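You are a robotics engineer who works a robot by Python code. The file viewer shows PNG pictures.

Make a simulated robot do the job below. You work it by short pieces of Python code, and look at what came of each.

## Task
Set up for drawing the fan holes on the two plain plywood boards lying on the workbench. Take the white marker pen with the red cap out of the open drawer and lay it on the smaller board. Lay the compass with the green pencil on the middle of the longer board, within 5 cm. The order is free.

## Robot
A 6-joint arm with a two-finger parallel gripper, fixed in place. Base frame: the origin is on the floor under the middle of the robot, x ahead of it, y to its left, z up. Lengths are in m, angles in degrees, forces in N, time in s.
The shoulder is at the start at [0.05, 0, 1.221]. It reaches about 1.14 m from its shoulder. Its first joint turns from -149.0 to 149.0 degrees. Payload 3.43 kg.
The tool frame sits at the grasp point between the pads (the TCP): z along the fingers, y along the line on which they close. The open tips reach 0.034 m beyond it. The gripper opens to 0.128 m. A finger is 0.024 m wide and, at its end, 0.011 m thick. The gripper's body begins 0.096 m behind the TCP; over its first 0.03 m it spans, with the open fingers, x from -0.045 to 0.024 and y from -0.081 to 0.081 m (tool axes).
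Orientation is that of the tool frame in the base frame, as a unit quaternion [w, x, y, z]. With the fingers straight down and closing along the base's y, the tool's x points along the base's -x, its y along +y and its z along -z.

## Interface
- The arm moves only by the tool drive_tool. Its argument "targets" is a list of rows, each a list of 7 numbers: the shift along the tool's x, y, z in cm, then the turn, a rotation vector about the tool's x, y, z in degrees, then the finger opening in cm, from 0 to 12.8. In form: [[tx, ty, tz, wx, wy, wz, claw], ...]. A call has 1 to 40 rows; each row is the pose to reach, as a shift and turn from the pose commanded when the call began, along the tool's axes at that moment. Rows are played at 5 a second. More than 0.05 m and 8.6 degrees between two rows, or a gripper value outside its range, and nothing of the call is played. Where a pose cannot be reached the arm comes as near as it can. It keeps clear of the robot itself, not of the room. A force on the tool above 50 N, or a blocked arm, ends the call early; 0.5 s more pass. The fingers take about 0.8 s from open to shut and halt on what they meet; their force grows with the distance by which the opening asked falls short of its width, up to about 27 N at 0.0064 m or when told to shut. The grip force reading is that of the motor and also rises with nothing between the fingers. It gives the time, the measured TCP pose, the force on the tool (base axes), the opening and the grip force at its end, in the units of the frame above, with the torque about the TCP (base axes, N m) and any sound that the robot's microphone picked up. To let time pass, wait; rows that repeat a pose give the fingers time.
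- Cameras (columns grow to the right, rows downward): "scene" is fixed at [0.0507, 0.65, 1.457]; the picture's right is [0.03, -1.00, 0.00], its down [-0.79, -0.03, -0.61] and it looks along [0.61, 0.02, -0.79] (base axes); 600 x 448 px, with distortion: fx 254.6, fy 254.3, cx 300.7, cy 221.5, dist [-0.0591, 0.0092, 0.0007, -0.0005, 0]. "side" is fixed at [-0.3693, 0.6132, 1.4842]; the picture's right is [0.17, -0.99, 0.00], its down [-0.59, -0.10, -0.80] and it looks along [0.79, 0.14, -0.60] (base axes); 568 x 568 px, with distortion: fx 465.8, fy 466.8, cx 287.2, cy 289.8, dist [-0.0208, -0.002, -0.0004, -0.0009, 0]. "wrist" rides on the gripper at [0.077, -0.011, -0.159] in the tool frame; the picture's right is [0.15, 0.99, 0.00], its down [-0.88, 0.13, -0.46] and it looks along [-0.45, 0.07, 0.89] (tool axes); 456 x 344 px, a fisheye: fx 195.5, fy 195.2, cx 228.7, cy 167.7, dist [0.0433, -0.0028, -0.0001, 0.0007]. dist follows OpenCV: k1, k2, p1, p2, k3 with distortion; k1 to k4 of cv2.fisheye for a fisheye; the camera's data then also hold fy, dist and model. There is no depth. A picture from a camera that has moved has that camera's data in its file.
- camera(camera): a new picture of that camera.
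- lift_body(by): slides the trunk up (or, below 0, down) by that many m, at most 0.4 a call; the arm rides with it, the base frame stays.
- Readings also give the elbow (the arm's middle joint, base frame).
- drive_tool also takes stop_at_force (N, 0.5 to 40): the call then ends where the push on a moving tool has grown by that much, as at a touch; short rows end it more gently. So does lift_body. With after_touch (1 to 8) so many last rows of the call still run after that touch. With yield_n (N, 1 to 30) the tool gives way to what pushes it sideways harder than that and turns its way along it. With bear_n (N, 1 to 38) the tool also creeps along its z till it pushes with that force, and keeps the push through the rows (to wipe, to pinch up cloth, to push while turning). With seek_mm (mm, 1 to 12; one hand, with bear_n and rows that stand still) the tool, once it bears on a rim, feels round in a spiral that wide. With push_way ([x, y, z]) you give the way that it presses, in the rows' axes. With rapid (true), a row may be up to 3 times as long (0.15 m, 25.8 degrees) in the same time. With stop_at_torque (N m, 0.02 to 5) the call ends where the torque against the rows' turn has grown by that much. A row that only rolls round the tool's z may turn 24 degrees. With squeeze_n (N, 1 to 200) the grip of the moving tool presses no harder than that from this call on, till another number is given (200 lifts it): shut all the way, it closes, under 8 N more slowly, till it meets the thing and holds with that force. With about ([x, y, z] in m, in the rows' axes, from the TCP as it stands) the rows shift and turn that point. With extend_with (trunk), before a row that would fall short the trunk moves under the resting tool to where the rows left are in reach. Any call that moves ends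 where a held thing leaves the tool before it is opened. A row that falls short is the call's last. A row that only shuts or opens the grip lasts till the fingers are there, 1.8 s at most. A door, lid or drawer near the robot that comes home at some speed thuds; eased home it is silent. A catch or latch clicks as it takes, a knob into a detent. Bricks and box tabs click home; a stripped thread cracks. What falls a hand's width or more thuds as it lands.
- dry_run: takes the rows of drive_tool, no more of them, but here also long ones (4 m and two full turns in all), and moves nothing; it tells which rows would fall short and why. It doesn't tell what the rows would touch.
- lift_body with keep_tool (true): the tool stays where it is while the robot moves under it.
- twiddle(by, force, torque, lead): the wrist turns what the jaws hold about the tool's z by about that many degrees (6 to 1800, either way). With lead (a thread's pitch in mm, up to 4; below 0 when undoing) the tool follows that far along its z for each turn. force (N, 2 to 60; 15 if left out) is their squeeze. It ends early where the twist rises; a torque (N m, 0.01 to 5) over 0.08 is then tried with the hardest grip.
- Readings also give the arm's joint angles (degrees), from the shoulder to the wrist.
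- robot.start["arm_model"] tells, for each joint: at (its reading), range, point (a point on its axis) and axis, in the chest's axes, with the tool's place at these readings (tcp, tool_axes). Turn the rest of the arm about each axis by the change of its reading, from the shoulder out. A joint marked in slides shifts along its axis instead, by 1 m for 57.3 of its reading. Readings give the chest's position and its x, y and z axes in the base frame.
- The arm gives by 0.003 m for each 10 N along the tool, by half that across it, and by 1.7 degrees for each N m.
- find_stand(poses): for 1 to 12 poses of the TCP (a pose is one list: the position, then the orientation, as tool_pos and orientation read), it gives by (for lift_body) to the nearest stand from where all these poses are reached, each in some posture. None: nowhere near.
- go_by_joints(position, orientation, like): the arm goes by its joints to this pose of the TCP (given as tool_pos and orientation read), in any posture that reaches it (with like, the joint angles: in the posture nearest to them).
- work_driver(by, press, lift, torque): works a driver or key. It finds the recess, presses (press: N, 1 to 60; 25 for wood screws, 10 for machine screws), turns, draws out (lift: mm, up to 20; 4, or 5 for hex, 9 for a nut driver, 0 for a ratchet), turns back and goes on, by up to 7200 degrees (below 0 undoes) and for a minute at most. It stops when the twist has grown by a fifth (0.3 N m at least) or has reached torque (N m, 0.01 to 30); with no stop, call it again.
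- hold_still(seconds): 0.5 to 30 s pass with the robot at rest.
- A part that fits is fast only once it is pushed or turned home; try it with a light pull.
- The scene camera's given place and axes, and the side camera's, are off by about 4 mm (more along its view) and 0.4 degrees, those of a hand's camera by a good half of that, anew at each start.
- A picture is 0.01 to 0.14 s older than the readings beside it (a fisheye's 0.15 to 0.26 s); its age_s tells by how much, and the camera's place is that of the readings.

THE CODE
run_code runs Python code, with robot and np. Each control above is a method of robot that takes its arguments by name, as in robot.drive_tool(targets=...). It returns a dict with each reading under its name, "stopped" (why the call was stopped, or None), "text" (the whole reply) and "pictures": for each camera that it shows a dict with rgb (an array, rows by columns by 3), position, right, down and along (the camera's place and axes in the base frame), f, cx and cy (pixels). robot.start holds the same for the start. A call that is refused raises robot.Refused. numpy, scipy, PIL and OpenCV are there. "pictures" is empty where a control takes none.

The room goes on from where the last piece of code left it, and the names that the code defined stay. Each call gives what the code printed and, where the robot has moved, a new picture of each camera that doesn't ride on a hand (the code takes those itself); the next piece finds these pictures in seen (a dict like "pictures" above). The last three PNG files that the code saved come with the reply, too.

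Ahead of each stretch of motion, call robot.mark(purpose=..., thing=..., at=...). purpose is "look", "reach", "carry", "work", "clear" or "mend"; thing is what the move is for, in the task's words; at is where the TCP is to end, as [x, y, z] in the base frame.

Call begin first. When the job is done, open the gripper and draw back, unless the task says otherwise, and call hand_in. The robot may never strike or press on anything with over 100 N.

Request:
begin()

```text
The code runs in /workdir/runs/start0.
t: 0.0
tool_pos: [0.5925, 0.3345, 1.1479]
orientation: [0.0, 0.001, 1.0, -0.001]
wrist_force: [-0.3, -0.6, -0.8]
wrist_torque: [0.0, 0.02, -0.02]
gripper_width: 0.128
gripper_force: 0.1
joint angles: [-31.8, 105.2, 0.0, 8.0, 0.0, -105.1, 31.8]
elbow: [0.5092, 0.2846, 1.3676]
trunk travel left (down, up): [-0.696, 0.014]
chest position: [-0.0001, 0.0002, 1.2212]
chest axes: [[1.0, 0.0, 0.0001], [0.0, 1.0, 0.0], [-0.0001, 0.0, 1.0]]
at 0 s; pictures: scene, side
```

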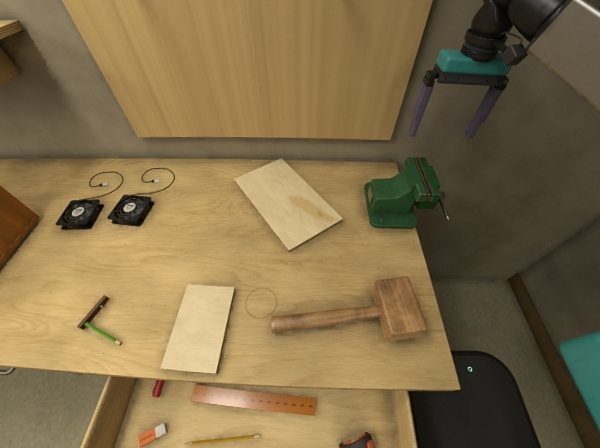

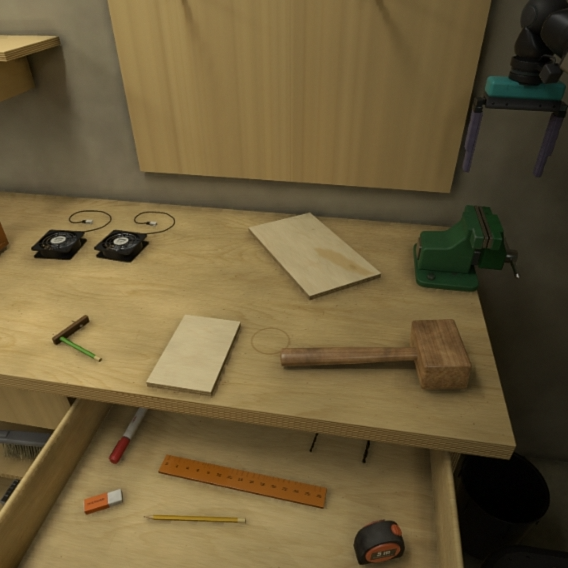

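```python
from PIL import Image
import cv2, json
S=robot.start
print(S.keys())
print(S['text'])
print(S['arm_model'])
P=S['pictures']
for k,v in P.items():
    print(k,{a:b for a,b in v.items() if a!='rgb'})
def save(img,name,box=None,s=3):
    im=Image.fromarray(img)
    if box: im=im.crop(box)
    im=im.resize((im.width*s,im.height*s),Image.BICUBIC); im.save(name)
save(P['scene']['rgb'],'scene.png',s=2)
save(P['side']['rgb'],'side.png',s=2)
w=robot.camera(camera='wrist')
print(w.keys()); W0=w['pictures']['wrist']; print({a:b for a,b in W0.items() if a!='rgb'})
save(W0['rgb'],'wrist.png',s=2)
```

```text
dict_keys(['stopped', 'text', 't', 'tool_pos', 'orientation', 'wrist_force', 'wrist_torque', 'gripper_width', 'gripper_force', 'joint angles', 'elbow', 'trunk travel left (down, up)', 'chest position', 'chest axes', 'pictures', 'arm_model'])
t: 0.0
tool_pos: [0.5925, 0.3345, 1.1479]
orientation: [0.0, 0.001, 1.0, -0.001]
wrist_force: [-0.3, -0.6, -0.8]
wrist_torque: [0.0, 0.02, -0.02]
gripper_width: 0.128
gripper_force: 0.1
joint angles: [-31.8, 105.2, 0.0, 8.0, 0.0, -105.1, 31.8]
elbow: [0.5092, 0.2846, 1.3676]
trunk travel left (down, up): [-0.696, 0.014]
chest position: [-0.0001, 0.0002, 1.2212]
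chest axes: [[1.0, 0.0, 0.0001], [0.0, 1.0, 0.0], [-0.0001, 0.0, 1.0]]
{'at': [-31.79, 105.16, 0.0, 8.03, -0.01, -105.14, 31.77], 'range': [[-147.0, 147.0], [38.0, 138.0], [0.0, 0.0], [0.0, 22.0], [-164.0, 164.0], [-115.0, 115.0], [-172.0, 172.0]], 'point': [[0.0501, 0.0, -0.1299], [0.0501, -0.0001, 0.0001], [0.3783, 0.2033, 0.1047], [0.5097, 0.2848, 0.1466], [0.5097, 0.2848, 0.1466], [0.5918, 0.3356, 0.1728], [0.5918, 0.3356, 0.1078]], 'axis': [[-0.0001, 0.0, -1.0], [0.5267, -0.85, -0.0001], [0.0, 0.0, 0.0], [0.8205, 0.5084, 0.2615], [0.8205, 0.5084, 0.2615], [0.5267, -0.8501, 0.0002], [0.0003, 0.0, -1.0]], 'slides': [False, False, False, True, False, False, False], 'tcp': [0.5919, 0.3356, -0.0732], 'tool_axes': [[-1.0, -0.0001, -0.0003], [-0.0001, 1.0, 0.0], [0.0003, 0.0, -1.0]]}
scene {'position': array([0.0507, 0.65  , 1.457 ]), 'right': array([ 0.0334, -0.9994,  0.    ]), 'down': array([-0.7924, -0.0265, -0.6094]), 'along': array([ 0.6091,  0.0204, -0.7928]), 'f': 254.6, 'cx': 300.7, 'cy': 221.5, 'fy': 254.3, 'dist': array([-0.0591,  0.0092,  0.0007, -0.0005,  0.    ]), 'model': 'radial', 'age_s': 0.124}
wrist {'position': array([0.5145, 0.324 , 1.3073]), 'right': array([-1.466e-01,  9.892e-01,  5.000e-04]), 'down': array([0.8801, 0.1302, 0.4567]), 'along': array([ 0.4517,  0.0673, -0.8896]), 'f': 195.5, 'cx': 228.7, 'cy': 167.7, 'fy': 195.2, 'dist': array([ 0.0433, -0.0028, -0.0001,  0.0007]), 'model': 'fisheye', 'age_s': 0.179}
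side {'position': array([-0.3693,  0.6132,  1.4842]), 'right': array([ 0.172 , -0.9851,  0.    ]), 'down': array([-0.5876, -0.1026, -0.8026]), 'along': array([ 0.7906,  0.1381, -0.5965]), 'f': 465.8, 'cx': 287.2, 'cy': 289.8, 'fy': 466.8, 'dist': array([-0.0208, -0.002 , -0.0004, -0.0009,  0.    ]), 'model': 'radial', 'age_s': 0.108}
dict_keys(['stopped', 'text', 'taken', 'pictures'])
{'position': array([0.5145, 0.324 , 1.3073]), 'right': array([-1.466e-01,  9.892e-01,  5.000e-04]), 'down': array([0.8801, 0.1302, 0.4567]), 'along': array([ 0.4517,  0.0673, -0.8896]), 'f': 195.5, 'cx': 228.7, 'cy': 167.7, 'fy': 195.2, 'dist': array([ 0.0433, -0.0028, -0.0001,  0.0007]), 'model': 'fisheye', 'age_s': 0.179}
at 0 s; pictures: scene.png, side.png, wrist.png
```

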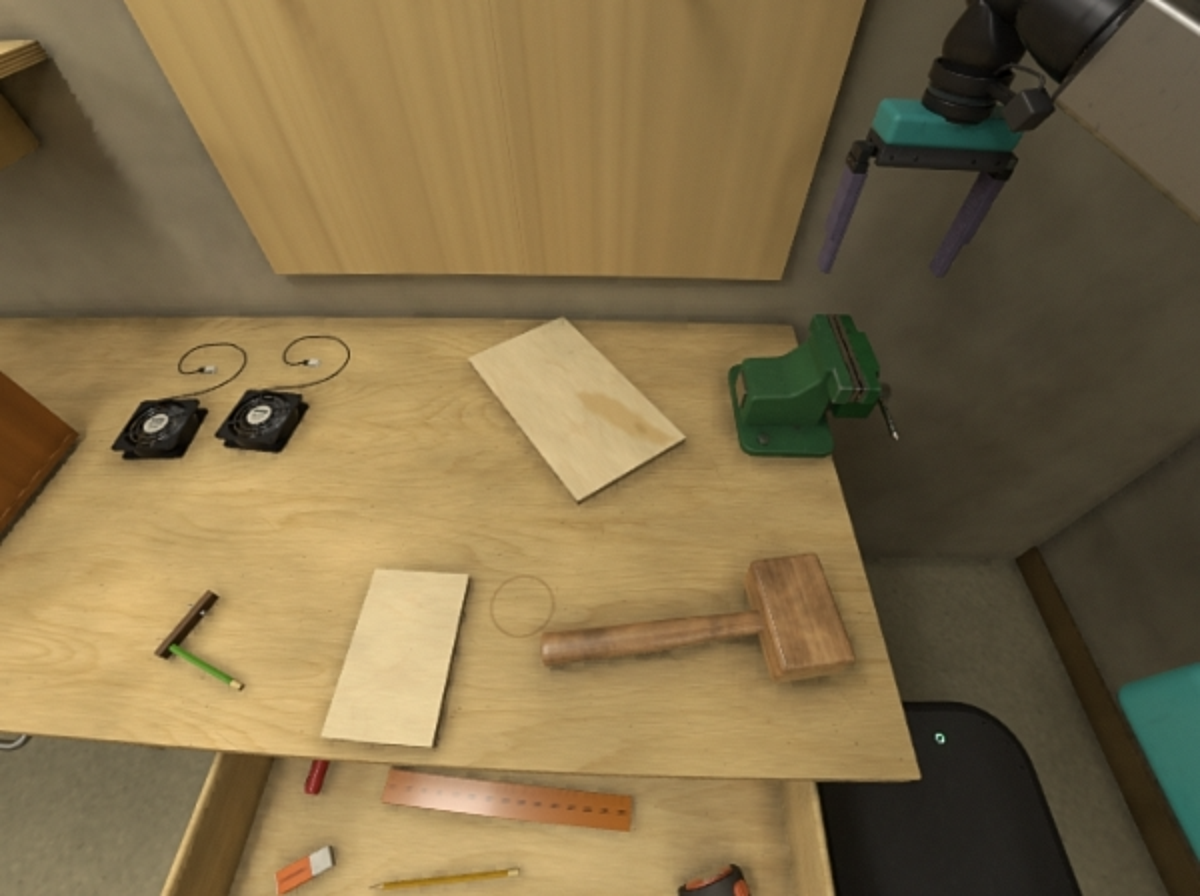

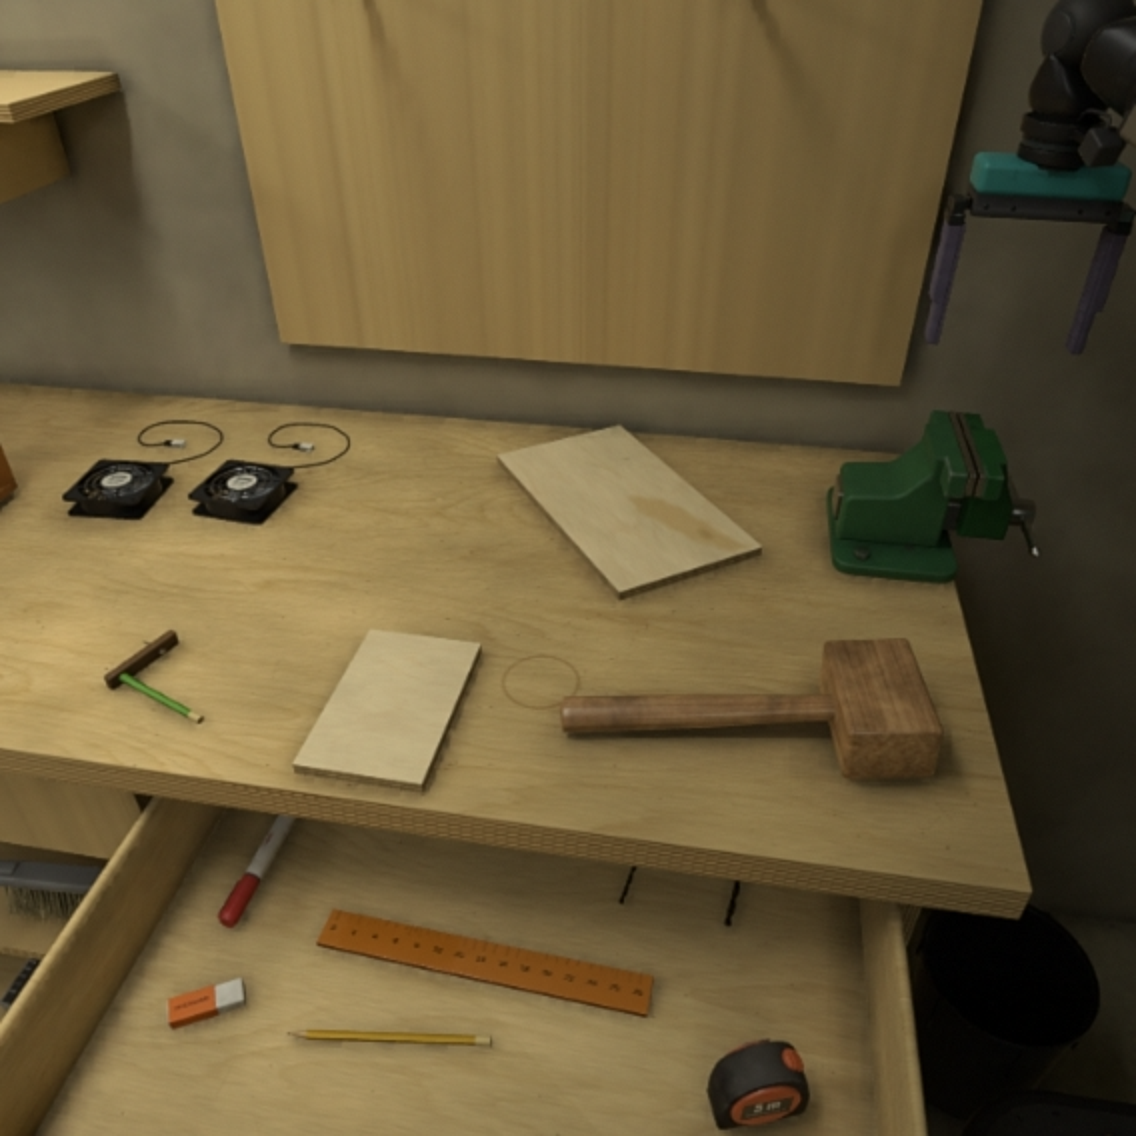

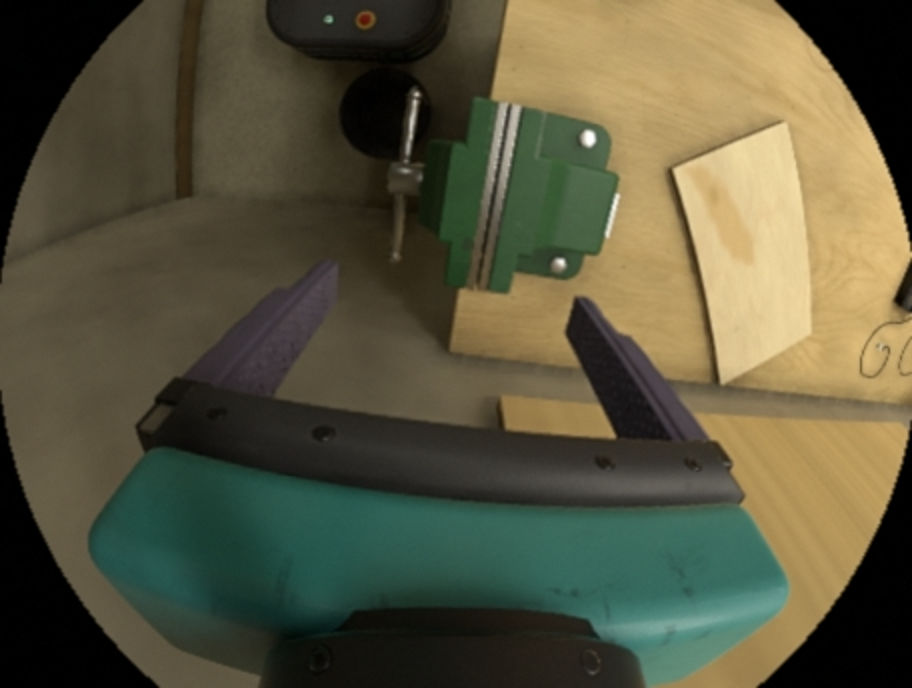

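```python
from PIL import ImageDraw
def K(c): return np.array([[c['f'],0,c['cx']],[0,c['fy'],c['cy']],[0,0,1.]])
def Rm(c): return np.stack([c['right'],c['down'],c['along']],1)
def ray(c,uv):
    p=np.array(uv,float).reshape(1,1,2)
    if c['model']=='fisheye': n=cv2.fisheye.undistortPoints(p,K(c),np.array(c['dist'],float)).ravel()
    else: n=cv2.undistortPointsIter(p,K(c),np.array(c['dist'],float),None,None,(3,100,1e-9)).ravel()
    d=Rm(c)@np.array([n[0],n[1],1.]); return np.array(c['position'],float),d/np.linalg.norm(d)
def proj(c,X):
    X=np.atleast_2d(np.array(X,float)); Y=(X-np.array(c['position']))@Rm(c)
    if c['model']=='fisheye':
        r=np.hypot(Y[:,0],Y[:,1]); th=np.arctan2(r,Y[:,2]); k=c['dist']
        td=th*(1+k[0]*th**2+k[1]*th**4+k[2]*th**6+k[3]*th**8)
        return np.stack([c['f']*td*Y[:,0]/np.maximum(r,1e-9)+c['cx'],c['fy']*td*Y[:,1]/np.maximum(r,1e-9)+c['cy']],1)
    return cv2.projectPoints(Y.reshape(-1,1,3),np.zeros(3),np.zeros(3),K(c),np.array(c['dist'],float))[0].reshape(-1,2)
def onz(c,uv,z):
    o,d=ray(c,uv); return o+d*(z-o[2])/d[2]
def tri(*obs):
    A=np.zeros((3,3));b=np.zeros(3);rs=[]
    for c,uv in obs:
        o,d=ray(c,uv);M=np.eye(3)-np.outer(d,d);A+=M;b+=M@o;rs.append((o,M))
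    X=np.linalg.solve(A,b); return X,[round(float(np.linalg.norm(M@(X-o))),4) for o,M in rs]
def zoom(img,name,box,s=8,step=10):
    im=Image.fromarray(img).crop(box); im=im.resize((im.width*s,im.height*s),Image.BICUBIC); d=ImageDraw.Draw(im)
    for x in range((box[0]//step+1)*step,box[2],step):
        X=(x-box[0]+.5)*s; d.line([X,0,X,8],fill='cyan'); d.text((X+2,8),str(x),fill='cyan')
        for y in range((box[1]//step+1)*step,box[3],step):
            Y=(y-box[1]+.5)*s; d.ellipse([X-1,Y-1,X+1,Y+1],fill='blue')
    for y in range((box[1]//step+1)*step,box[3],step):
        Y=(y-box[1]+.5)*s; d.line([0,Y,8,Y],fill='cyan'); d.text((10,Y-4),str(y),fill='cyan')
    im.save(name)
np.set_printoptions(precision=4,suppress=True)
C1,C2=P['scene'],P['side']
def h(p): return (p[0]/2-.25,p[1]/2-.25)
pts={'bench corner':((919,778),(1031,890)),'sb1':((375,570),(371,630)),'sb2':((469,574),(481,643)),'sb3':((433,745),(422,785)),'sb4':((322,736),(294,765)),
'lb1':((470,359),(498,456)),'lb2':((562,318),(620,425)),'lb3':((685,437),(761,547)),'lb4':((578,499),(620,592)),
'cap':((312,792),(227,922)),'ruler1':((381,801),(317,943)),'ruler2':((631,830),(647,1014)),'pencil end':((519,872),(490,1041)),'comp pencil':((242,688),(201,720)),'compA':((212,595),(174,635)),'compB':((161,654),(110,681))}
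for k,(a,b) in pts.items(): print(k,*tri((C1,h(a)),(C2,h(b))))
print('w')
for k,wp in {'lb1':(811,334),'lb2':(722,383),'lb3':(673,169),'lb4':(785,123)}.items():
    a,b=pts[k]; print(k,*tri((C1,h(a)),(C2,h(b)),(W0,h(wp))))
zoom(C1['rgb'],'a.png',(60,280,140,360),12)
zoom(C2['rgb'],'b.png',(35,300,115,380),12)
zoom(C2['rgb'],'c.png',(50,370,190,490),8)
```

```text
bench corner [0.0898 0.3528 0.8998] [0.0015, 0.0015]
sb1 [0.2798 0.9236 0.9078] [0.0032, 0.0032]
sb2 [0.279  0.8132 0.9087] [0.0037, 0.0037]
sb3 [0.1057 0.8176 0.9037] [0.0037, 0.0037]
sb4 [0.1074 0.9283 0.9037] [0.0034, 0.0034]
lb1 [0.6347 0.8821 0.9075] [0.005, 0.005]
lb2 [0.7211 0.741  0.9211] [0.0028, 0.0028]
lb3 [0.4822 0.5545 0.9135] [0.0032, 0.0032]
lb4 [0.3838 0.6946 0.9071] [0.0034, 0.0034]
cap [0.064  1.0091 0.7245] [0.0038, 0.0038]
ruler1 [0.06   0.9211 0.7223] [0.0032, 0.0032]
ruler2 [0.0441 0.6196 0.7264] [0.004, 0.004]
pencil end [-0.0001  0.7452  0.724 ] [0.0034, 0.0034]
comp pencil [0.1469 1.0332 0.8974] [0.0039, 0.0039]
compA [0.2416 1.1092 0.9047] [0.0041, 0.0041]
compB [0.1741 1.1369 0.9019] [0.0037, 0.0037]
w
lb1 [0.6347 0.8823 0.9081] [0.0054, 0.0047, 0.0012]
lb2 [0.7374 0.7424 0.9096] [0.0025, 0.0044, 0.002]
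lb3 [0.4858 0.5532 0.9095] [0.0026, 0.0041, 0.0018]
lb4 [0.3824 0.6942 0.9082] [0.0032, 0.0036, 0.0008]
at 0 s; pictures: a.png, b.png, c.png
```

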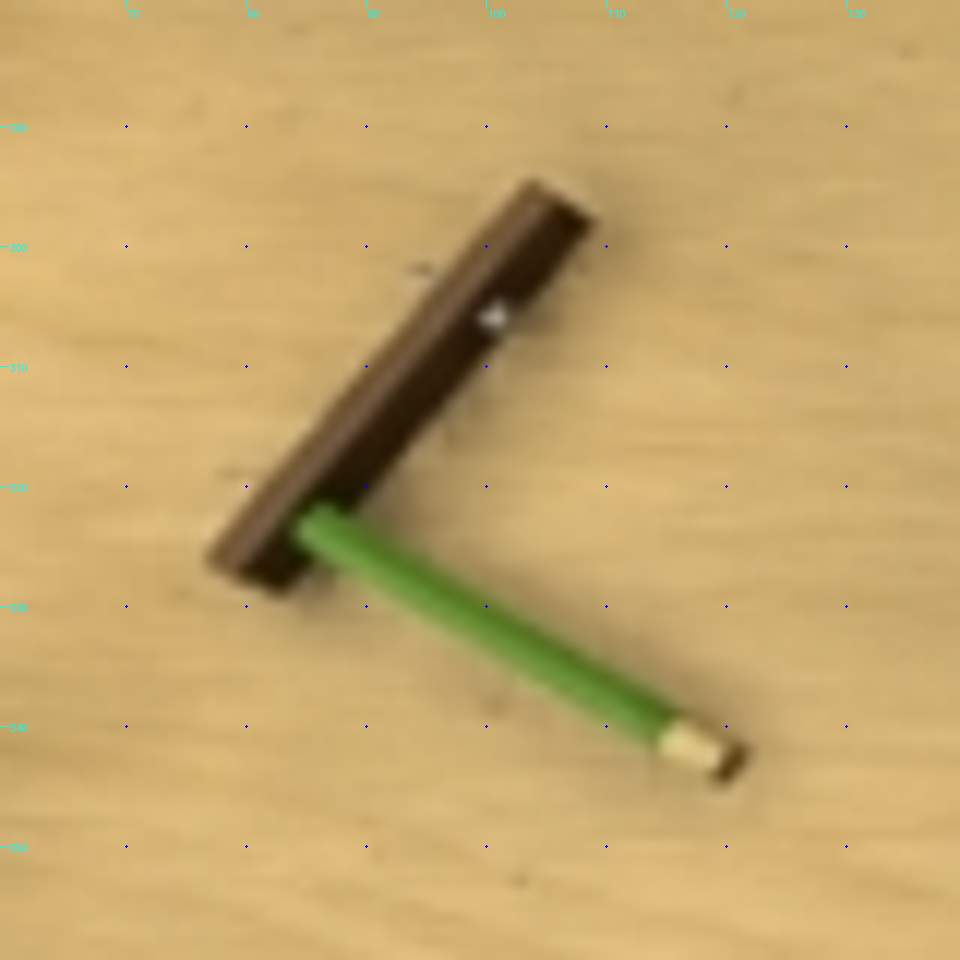

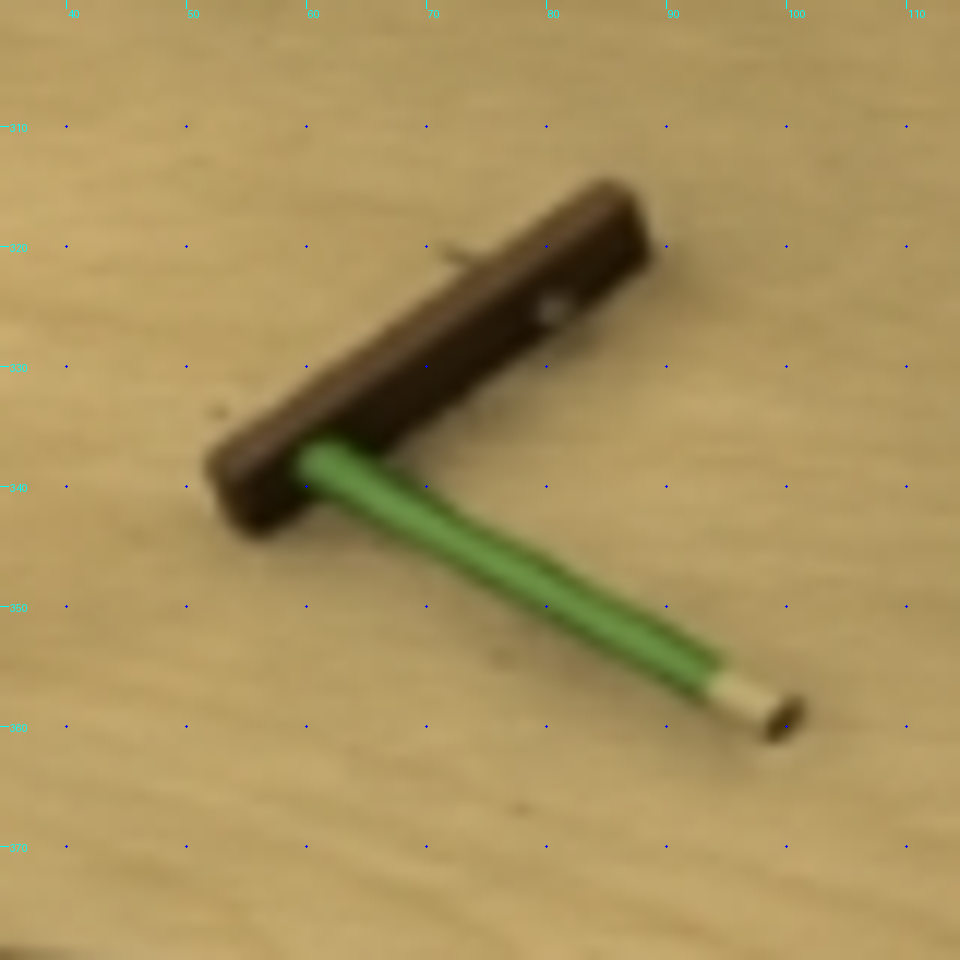

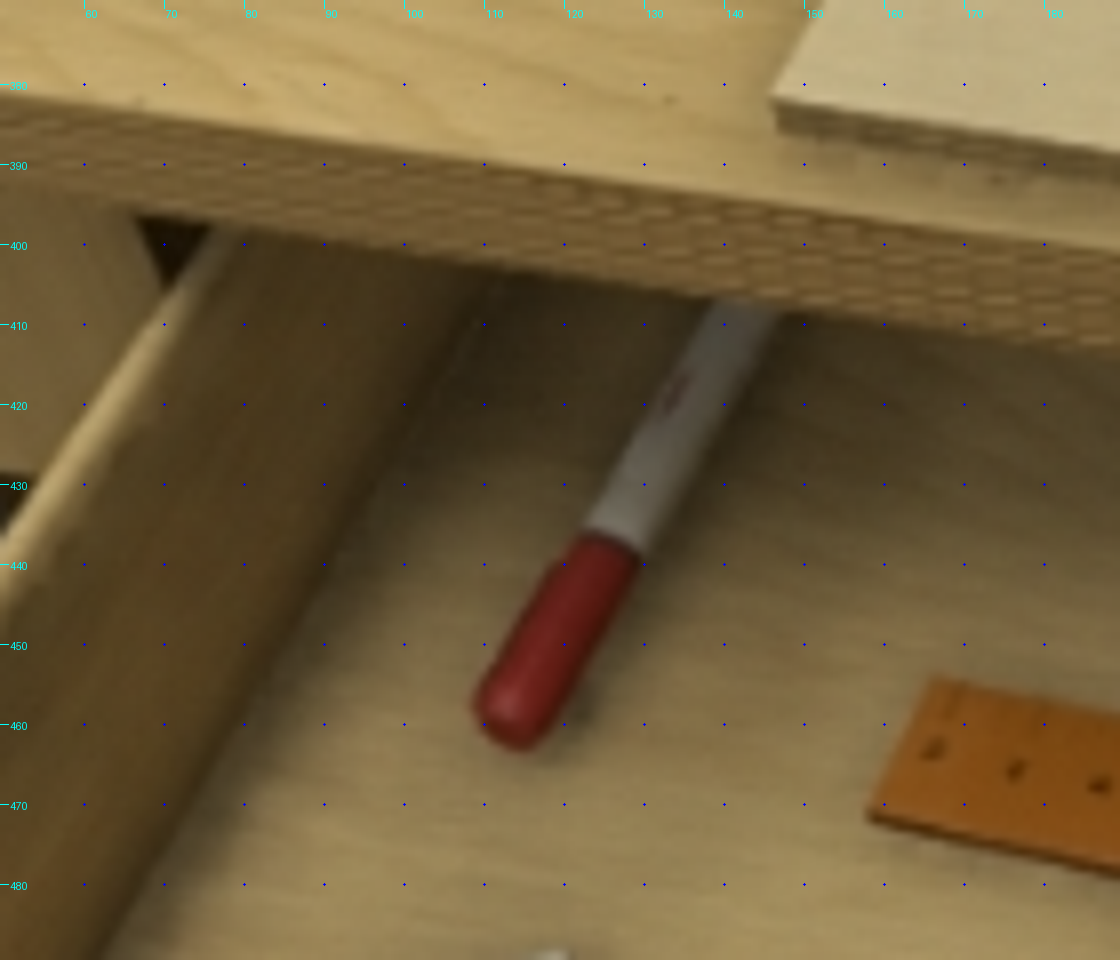

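```python
for uv in [(113,459),(125.5,438),(142.5,407)]: print('marker',onz(C2,uv,0.731))
print('floor-wall line side')
for uv in [(62,489),(80,461),(100,424),(111,405)]: print(onz(C2,uv,0.722))
print('floor-wall line scene')
for uv in [h((273,760)),h((231,893))]: print(onz(C1,uv,0.722))
for z in (0.8,0.82,0.84,0.86):
    print(z,onz(C2,h((160,803)),z),onz(C2,h((0,1045)),z),onz(C1,h((224,755)),z),onz(C1,h((170,893)),z))
zoom(C1['rgb'],'a.png',(60,350,200,448),8)
zoom(C2['rgb'],'b.png',(0,360,170,568),6)
zoom(C2['rgb'],'c.png',(440,0,568,190),6)
```

```text
marker [0.0642 1.0121 0.731 ]
marker [0.1107 1.0096 0.731 ]
marker [0.1862 1.0084 0.731 ]
floor-wall line side
[-0.0022  1.0775  0.722 ]
[0.0546 1.075  0.722 ]
[0.138  1.0788 0.722 ]
[0.1862 1.0795 0.722 ]
floor-wall line scene
[0.095  1.0688 0.722 ]
[-0.0383  1.0656  0.722 ]
0.8 [0.1272 1.0936 0.8   ] [-0.1055  1.0926  0.8   ] [0.0913 1.0841 0.8   ] [-0.0334  1.0847  0.8   ]
0.82 [0.1127 1.0796 0.82  ] [-0.1132  1.0786  0.82  ] [0.0901 1.0709 0.82  ] [-0.0308  1.0715  0.82  ]
0.84 [0.0981 1.0655 0.84  ] [-0.1209  1.0646  0.84  ] [0.0888 1.0576 0.84  ] [-0.0282  1.0583  0.84  ]
0.86 [0.0836 1.0515 0.86  ] [-0.1286  1.0505  0.86  ] [0.0876 1.0444 0.86  ] [-0.0257  1.045   0.86  ]
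at 0 s; pictures: a.png, b.png, c.png
```

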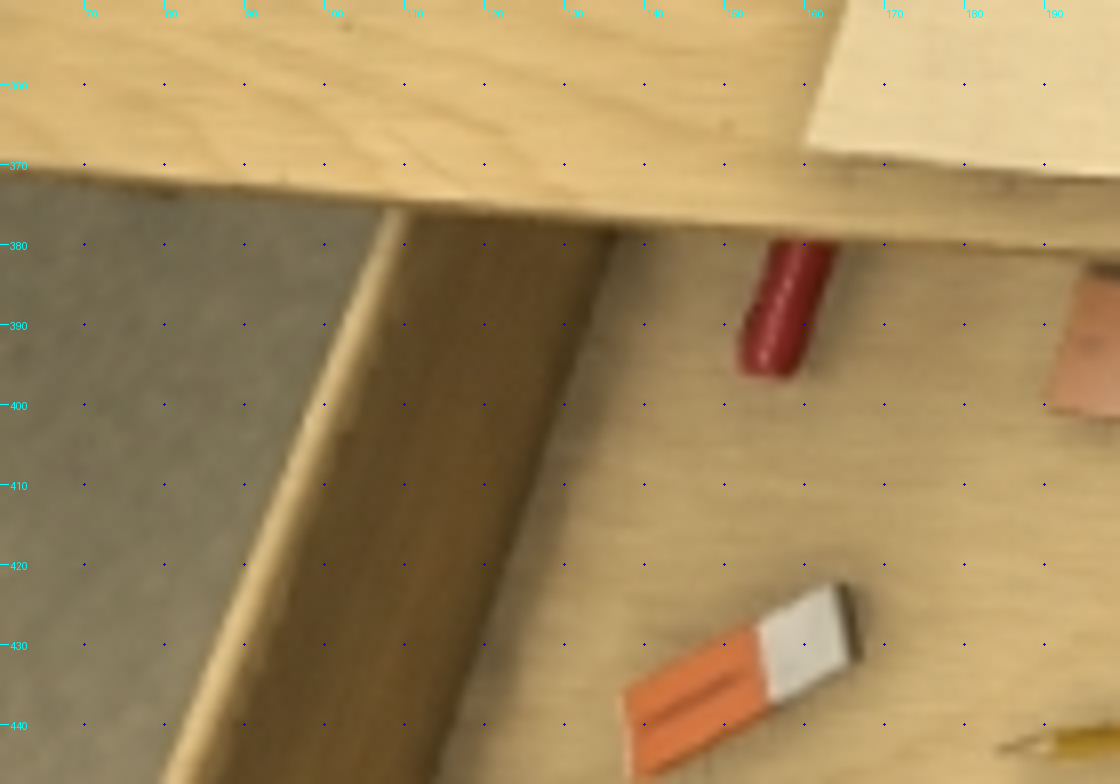

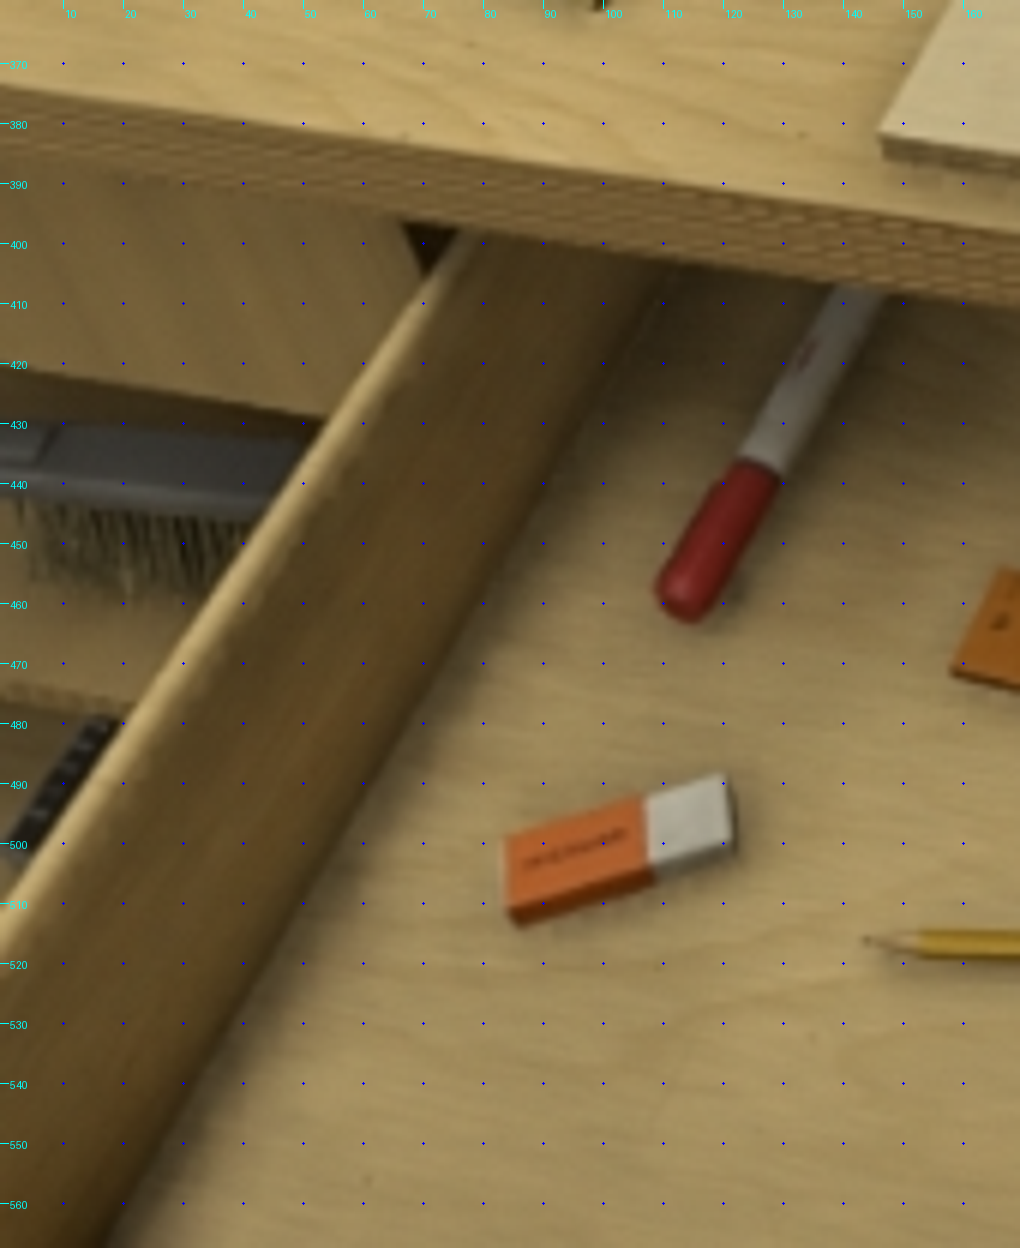

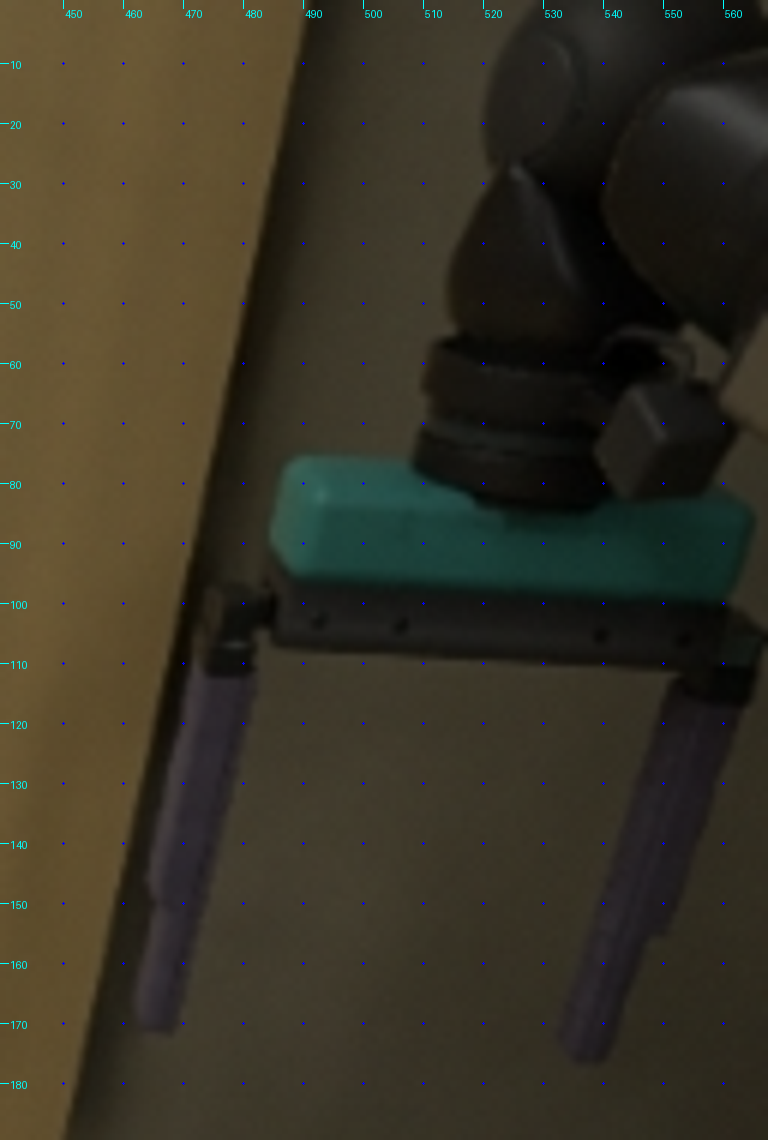

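```python
def tiles(items,name,r=12,s=9,cols=6):
    T=2*r*s; rows=(len(items)+cols-1)//cols
    out=Image.new('RGB',(cols*T,rows*T))
    for i,(lab,c,uv) in enumerate(items):
        x0,y0=int(round(uv[0]))-r,int(round(uv[1]))-r
        im=Image.fromarray(c['rgb']).crop((x0,y0,x0+2*r,y0+2*r)).resize((T,T),Image.BICUBIC); d=ImageDraw.Draw(im)
        X,Y=(uv[0]-x0+.5)*s,(uv[1]-y0+.5)*s
        d.ellipse([X-2,Y-2,X+2,Y+2],fill='cyan'); d.text((2,2),f"{lab} {uv[0]:.1f},{uv[1]:.1f}",fill='cyan')
        out.paste(im,((i%cols)*T,(i//cols)*T))
    out.save(name)
O={k:[h(a),h(b),None] for k,(a,b) in pts.items() if k not in('compA','compB','cap')}
for k,wp in {'lb1':(811,334),'lb2':(722,383),'lb3':(673,169),'lb4':(785,123)}.items(): O[k][2]=h(wp)
O['comp pencil']=[(120.3,343),(99.6,359.3),None]
O['tipL']=[h((825,271)),(465.5,170.5),h((580,300))]
O['tipR']=[h((939,274)),(537,175.5),h((331,264))]
O['bolt']=[h((763,440)),h((861,553)),h((587,138))]
O['handle']=[h((896,436)),h((1035,552)),h((415,93))]
O['eraser']=[(164.2,422.5),(119.7,488.5),None]
tiles([(k,C1,v[0]) for k,v in O.items()],'a.png')
tiles([(k,C2,v[1]) for k,v in O.items()],'b.png')
tiles([(k,W0,v[2]) for k,v in O.items() if v[2]],'c.png')
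```

```text
at 0 s; pictures: a.png, b.png, c.png
```

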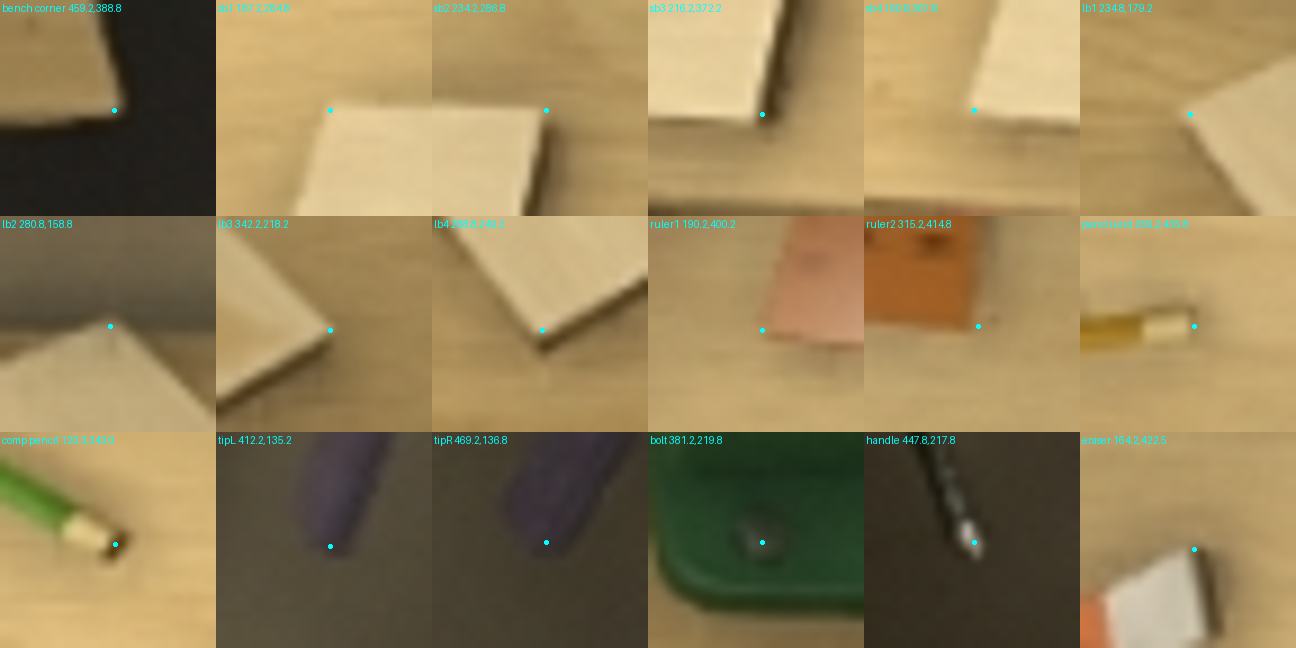

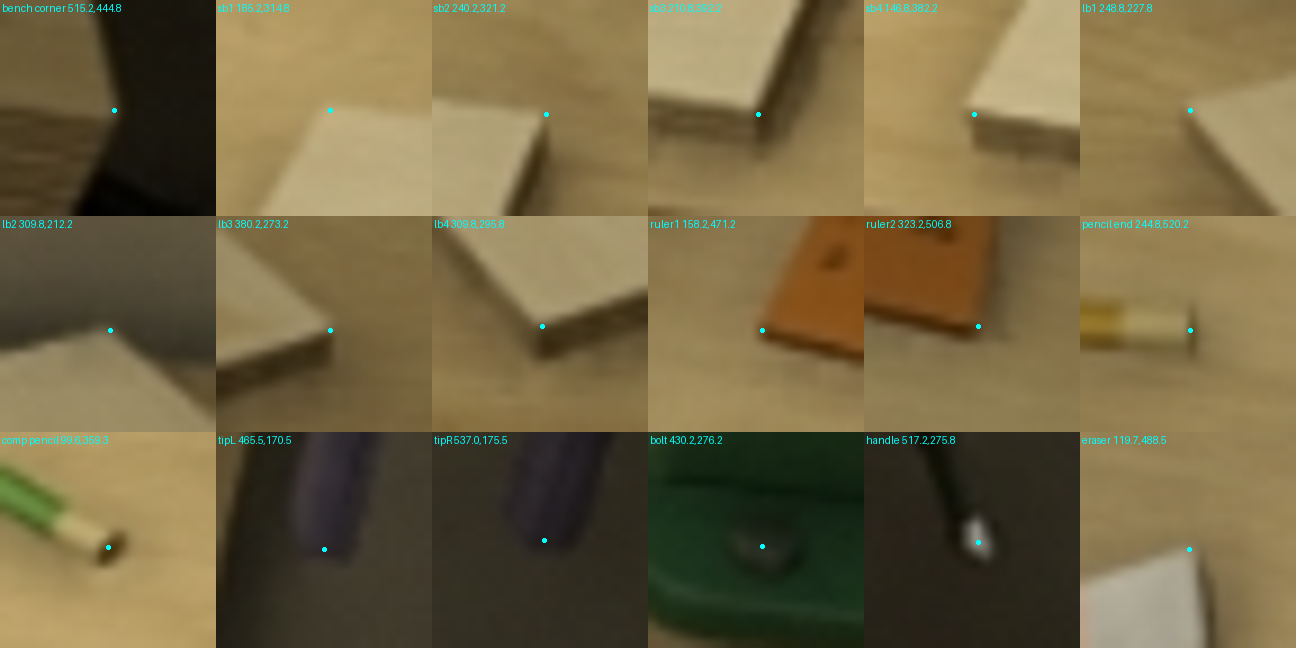

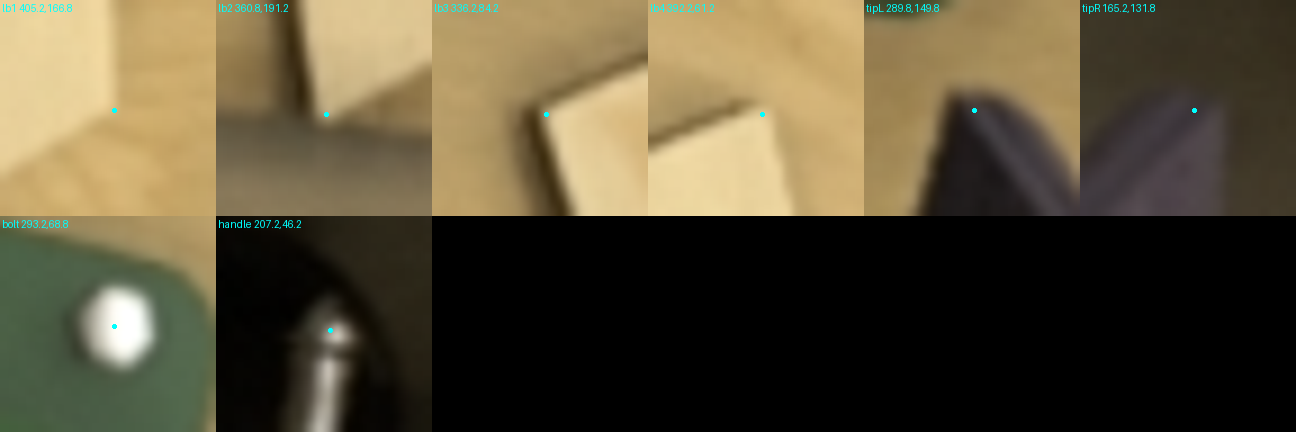

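```python
from scipy.spatial.transform import Rotation as Rot, Slerp
from scipy.optimize import least_squares
O={'bench corner':[(460.2,389.3),(515.4,445.5),None],
'sb1':[(187.2,284.2),(184.8,314.6),None],'sb2':[(234.2,286.6),(240.4,321.2),None],'sb3':[(215.8,372.7),(210.5,391.7),None],'sb4':[(160.2,368.2),(145.8,381.8),None],
'lb1':[(234.2,179.0),(248.4,227.6),(405.3,168.8)],'lb2':[(281,158.2),(309.8,212),(360.2,191.9)],'lb3':[(342.3,218.2),(380.5,273.3),(335.7,83.9)],'lb4':[(288.8,250),(309.3,296),(392.8,60)],
'ruler1':[(190,400.8),(158,471.2),None],'ruler2':[(314.6,415),(323.2,507.2),None],'pencil end':[(259.2,435.5),(244.9,520.2),None],'comp pencil':[(120.3,343),(99.8,359.3),None],
'bolt':[(381.2,219.2),(430.4,275.8),(293.5,68.8)],'eraser':[(164.2,422.3),(119.9,488.3),None]}
def adj(c,p):
    R=Rm(c)@Rot.from_rotvec(p[3:]).as_matrix(); d=dict(c); d['position']=np.array(c['position'])+Rm(c)@p[:3]
    d['right'],d['down'],d['along']=R.T; return d
def q2R(q): return Rot.from_quat([q[1],q[2],q[3],q[0]]).as_matrix()
def R2q(R):
    q=Rot.from_matrix(R).as_quat(); return [float(q[3]),float(q[0]),float(q[1]),float(q[2])]
p0=np.array(S['tool_pos']);R0=q2R(S['orientation'])
OBS=[(k,i,[C1,C2,W0][i],uv,0.4) for k,v in O.items() for i,uv in enumerate(v) if uv]
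KN=[(0,C1,p0+R0@[0,.0695,.034],(411.5,135)),(0,C1,p0+R0@[0,-.0695,.034],(467.8,136.5)),(1,C2,p0+R0@[0,.0695,.034],(465.2,170.5)),(1,C2,p0+R0@[0,-.0695,.034],(536.2,175.3))]
def BA(OBS,KN,extra=None):
    names=sorted({o[0] for o in OBS})
    X0=[tri(*[(o[2],o[3]) for o in OBS if o[0]==n])[0] for n in names]
    def f(x):
        X=dict(zip(names,x[18:].reshape(-1,3))); r=[]
        for n,i,c,uv,s in OBS: r+=list((proj(adj(c,x[6*i:6*i+6]),X[n])[0]-uv)/s)
        for i,c,Y,uv in KN: r+=list((proj(adj(c,x[6*i:6*i+6]),Y)[0]-uv)/1.0)
        sg=np.array([.003,.003,.005,.005,.005,.005]); r+=list(x[:6]/sg)+list(x[6:12]/sg)+list(x[12:18]/sg/.6)
        for g in (['sb1','sb2','sb3','sb4'],['lb1','lb2','lb3','lb4'],['ruler1','ruler2']):
            z=np.array([X[n][2] for n in g]); r+=list((z-z.mean())/.0003)
        for b in('sb','lb'):
            a=[X[b+str(i)] for i in(1,2,3,4)]; r+=list((a[0]+a[2]-a[1]-a[3])/.0005); r.append((np.linalg.norm(a[0]-a[2])-np.linalg.norm(a[1]-a[3]))/.0005)
        if extra: r+=extra(X)
        return np.array(r)
    s=least_squares(f,np.r_[np.zeros(18),np.ravel(X0)],x_scale=.003,loss='soft_l1',f_scale=2)
    return s.x[:18].reshape(3,6),dict(zip(names,s.x[18:].reshape(-1,3))),s
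CP,X,s=BA(OBS,KN); print(CP,s.cost,len(s.fun)); 
for k,v in X.items(): print(k,v)
A1,A2=adj(C1,CP[0]),adj(C2,CP[1])
zf=X['ruler1'][2]-.002
for uv in [(113,459),(125.5,438),(142.5,407)]: print('marker',onz(A2,uv,zf+.008))
for uv in [(155.3,396),(160,380)]: print('marker',onz(A1,uv,zf+.008))
print('wall',onz(A2,(62,489),zf),onz(A1,(136,379),zf))
def frame(tilt,yaw,roll=0):
    # fingers lean by tilt from straight down toward azimuth yaw; roll about the horizontal line of that azimuth
    B=np.diag([-1.,1,-1])
    return Rot.from_euler('z',yaw,degrees=True).as_matrix()@Rot.from_euler('x',roll,degrees=True).as_matrix()@Rot.from_euler('y',-tilt,degrees=True).as_matrix()@B
for tip,args in [((.125,1.008,.733),a) for a in [(45,0,0),(45,20,0),(45,30,0),(45,35,0),(50,20,10),(55,20,10),(60,20,10),(60,25,0),(45,15,15),(45,20,15)]]+[((.17,1.10,.906),a) for a in [(40,70,0),(45,70,0),(50,70,0),(55,70,0),(60,70,0)]]:
    R=frame(*args); p=np.array(tip)-.03*R[:,2]; w=p-.246*R[:,2]
    r=robot.find_stand(poses=[list(map(float,p))+R2q(R)])
    print(args,w,round(np.hypot(w[0]-.05,w[1]),3),r['text'])
```

```text
[[-0.0015 -0.0017 -0.0046  0.0016 -0.0013  0.0012]
 [ 0.0027 -0.0013 -0.001   0.0001  0.0018  0.0009]
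 [ 0.0016  0.0016  0.001  -0.0019  0.      0.0002]] 18.113031653663136 114
bench corner [0.0886 0.3502 0.9006]
bolt [0.4821 0.4477 0.92  ]
comp pencil [0.1475 1.0326 0.9027]
eraser [0.013  0.9685 0.7343]
lb1 [0.6383 0.8836 0.9104]
lb2 [0.7435 0.7415 0.9105]
lb3 [0.4875 0.5517 0.9105]
lb4 [0.3821 0.6938 0.9104]
pencil end [0.0001 0.7446 0.7268]
ruler1 [0.0589 0.9196 0.7285]
ruler2 [0.0434 0.6198 0.7284]
sb1 [0.2818 0.9239 0.9105]
sb2 [0.2798 0.8129 0.9106]
sb3 [0.1039 0.8162 0.9106]
sb4 [0.1059 0.9272 0.9105]
marker [0.0644 1.0072 0.7345]
marker [0.1107 1.0046 0.7345]
marker [0.186  1.0033 0.7345]
marker [0.0631 1.0064 0.7345]
marker [0.0977 1.0064 0.7345]
wall [-0.0022  1.072   0.7265] [0.0963 1.0735 0.7265]
(45, 0, 0) [-0.0702  1.008   0.9282] 1.015 by: None
(45, 20, 0) [-0.0584  0.9413  0.9282] 0.947 by: None
(45, 30, 0) [-0.044   0.9104  0.9282] 0.915 by: None
(45, 35, 0) [-0.0349  0.8961  0.9282] 0.9 by: None
(50, 20, 10) [-0.0631  0.9067  0.9077] 0.914 by: None
(55, 20, 10) [-0.078   0.9048  0.8889] 0.914 by: None
(60, 20, 10) [-0.0914  0.9037  0.8689] 0.915 by: None
(60, 25, 0) [-0.0916  0.907   0.871 ] 0.918 by: None
(45, 15, 15) [-0.0504  0.9087  0.9215] 0.914 by: None
(45, 20, 15) [-0.0411  0.8938  0.9215] 0.898 by: None
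(40, 70, 0) [0.1093 0.9333 1.1174] 0.935 by: None
(45, 70, 0) [0.1033 0.9166 1.1012] 0.918 by: None
(50, 70, 0) [0.0977 0.9013 1.0834] 0.903 by: None
(55, 70, 0) [0.0927 0.8875 1.0643] 0.889 by: None
(60, 70, 0) [0.0882 0.8754 1.044 ] 0.876 by: None
at 0 s; pictures: scene, side
```

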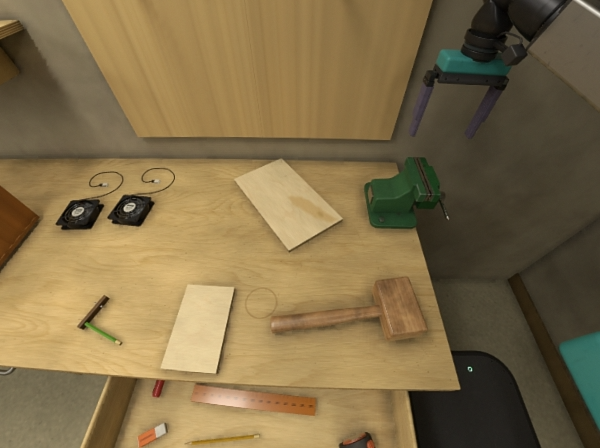

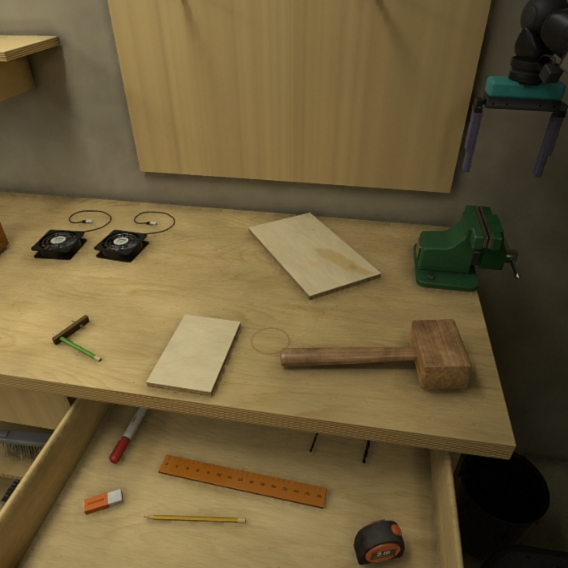

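```python
cur_p,cur_R=p0.copy(),R0.copy()
def row(p,R,g):
    return list(map(float,np.r_[cur_R.T@(np.array(p)-cur_p)*100,Rot.from_matrix(cur_R.T@R).as_rotvec(degrees=True),g]))
for d in (0.80,0.85,0.87,0.88,0.89,0.90,0.91,0.92,0.94):
    R=frame(55,70,0); w=np.array([0.05,d,1.221]); p=w+.246*R[:,2]
    r=robot.dry_run(targets=[row(p,R,5)])
    print(d,r['text'].replace('\n',' | '),'##',robot.find_stand(poses=[list(map(float,p))+R2q(R)])['text'],robot.find_stand(poses=[list(map(float,p-[0,0,.17]))+R2q(R)])['text'])
```

```text
0.8 every row is in reach ## by: 0.0 by: -0.1
0.85 every row is in reach ## by: 0.0 by: -0.2
0.87 every row is in reach ## by: None by: None
0.88 every row is in reach ## by: None by: None
0.89 every row is in reach ## by: None by: None
0.9 would fall short: row 1 (row 1: joint 3 at its end (1 is at the shoulder); short by 0.007 m and 1.0 degrees; no clear posture reaches the last pose from here; with extend_with the robot looks for a place from which the rows are in reach) ## by: None by: None
0.91 would fall short: row 1 (row 1: joint 3 at its end (1 is at the shoulder); short by 0.022 m and 2.0 degrees; no clear posture reaches the last pose from here; with extend_with the robot looks for a place from which the rows are in reach) ## by: None by: None
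0.92 would fall short: row 1 (row 1: joint 3 at its end (1 is at the shoulder); short by 0.037 m and 3.0 degrees; no clear posture reaches the last pose from here; with extend_with the robot looks for a place from which the rows are in reach) ## by: None by: None
0.94 would fall short: row 1 (row 1: joint 3 at its end (1 is at the shoulder); short by 0.067 m and 6.0 degrees; no clear posture reaches the last pose from here; with extend_with the robot looks for a place from which the rows are in reach) ## by: None by: None
at 0 s; pictures: scene, side
```

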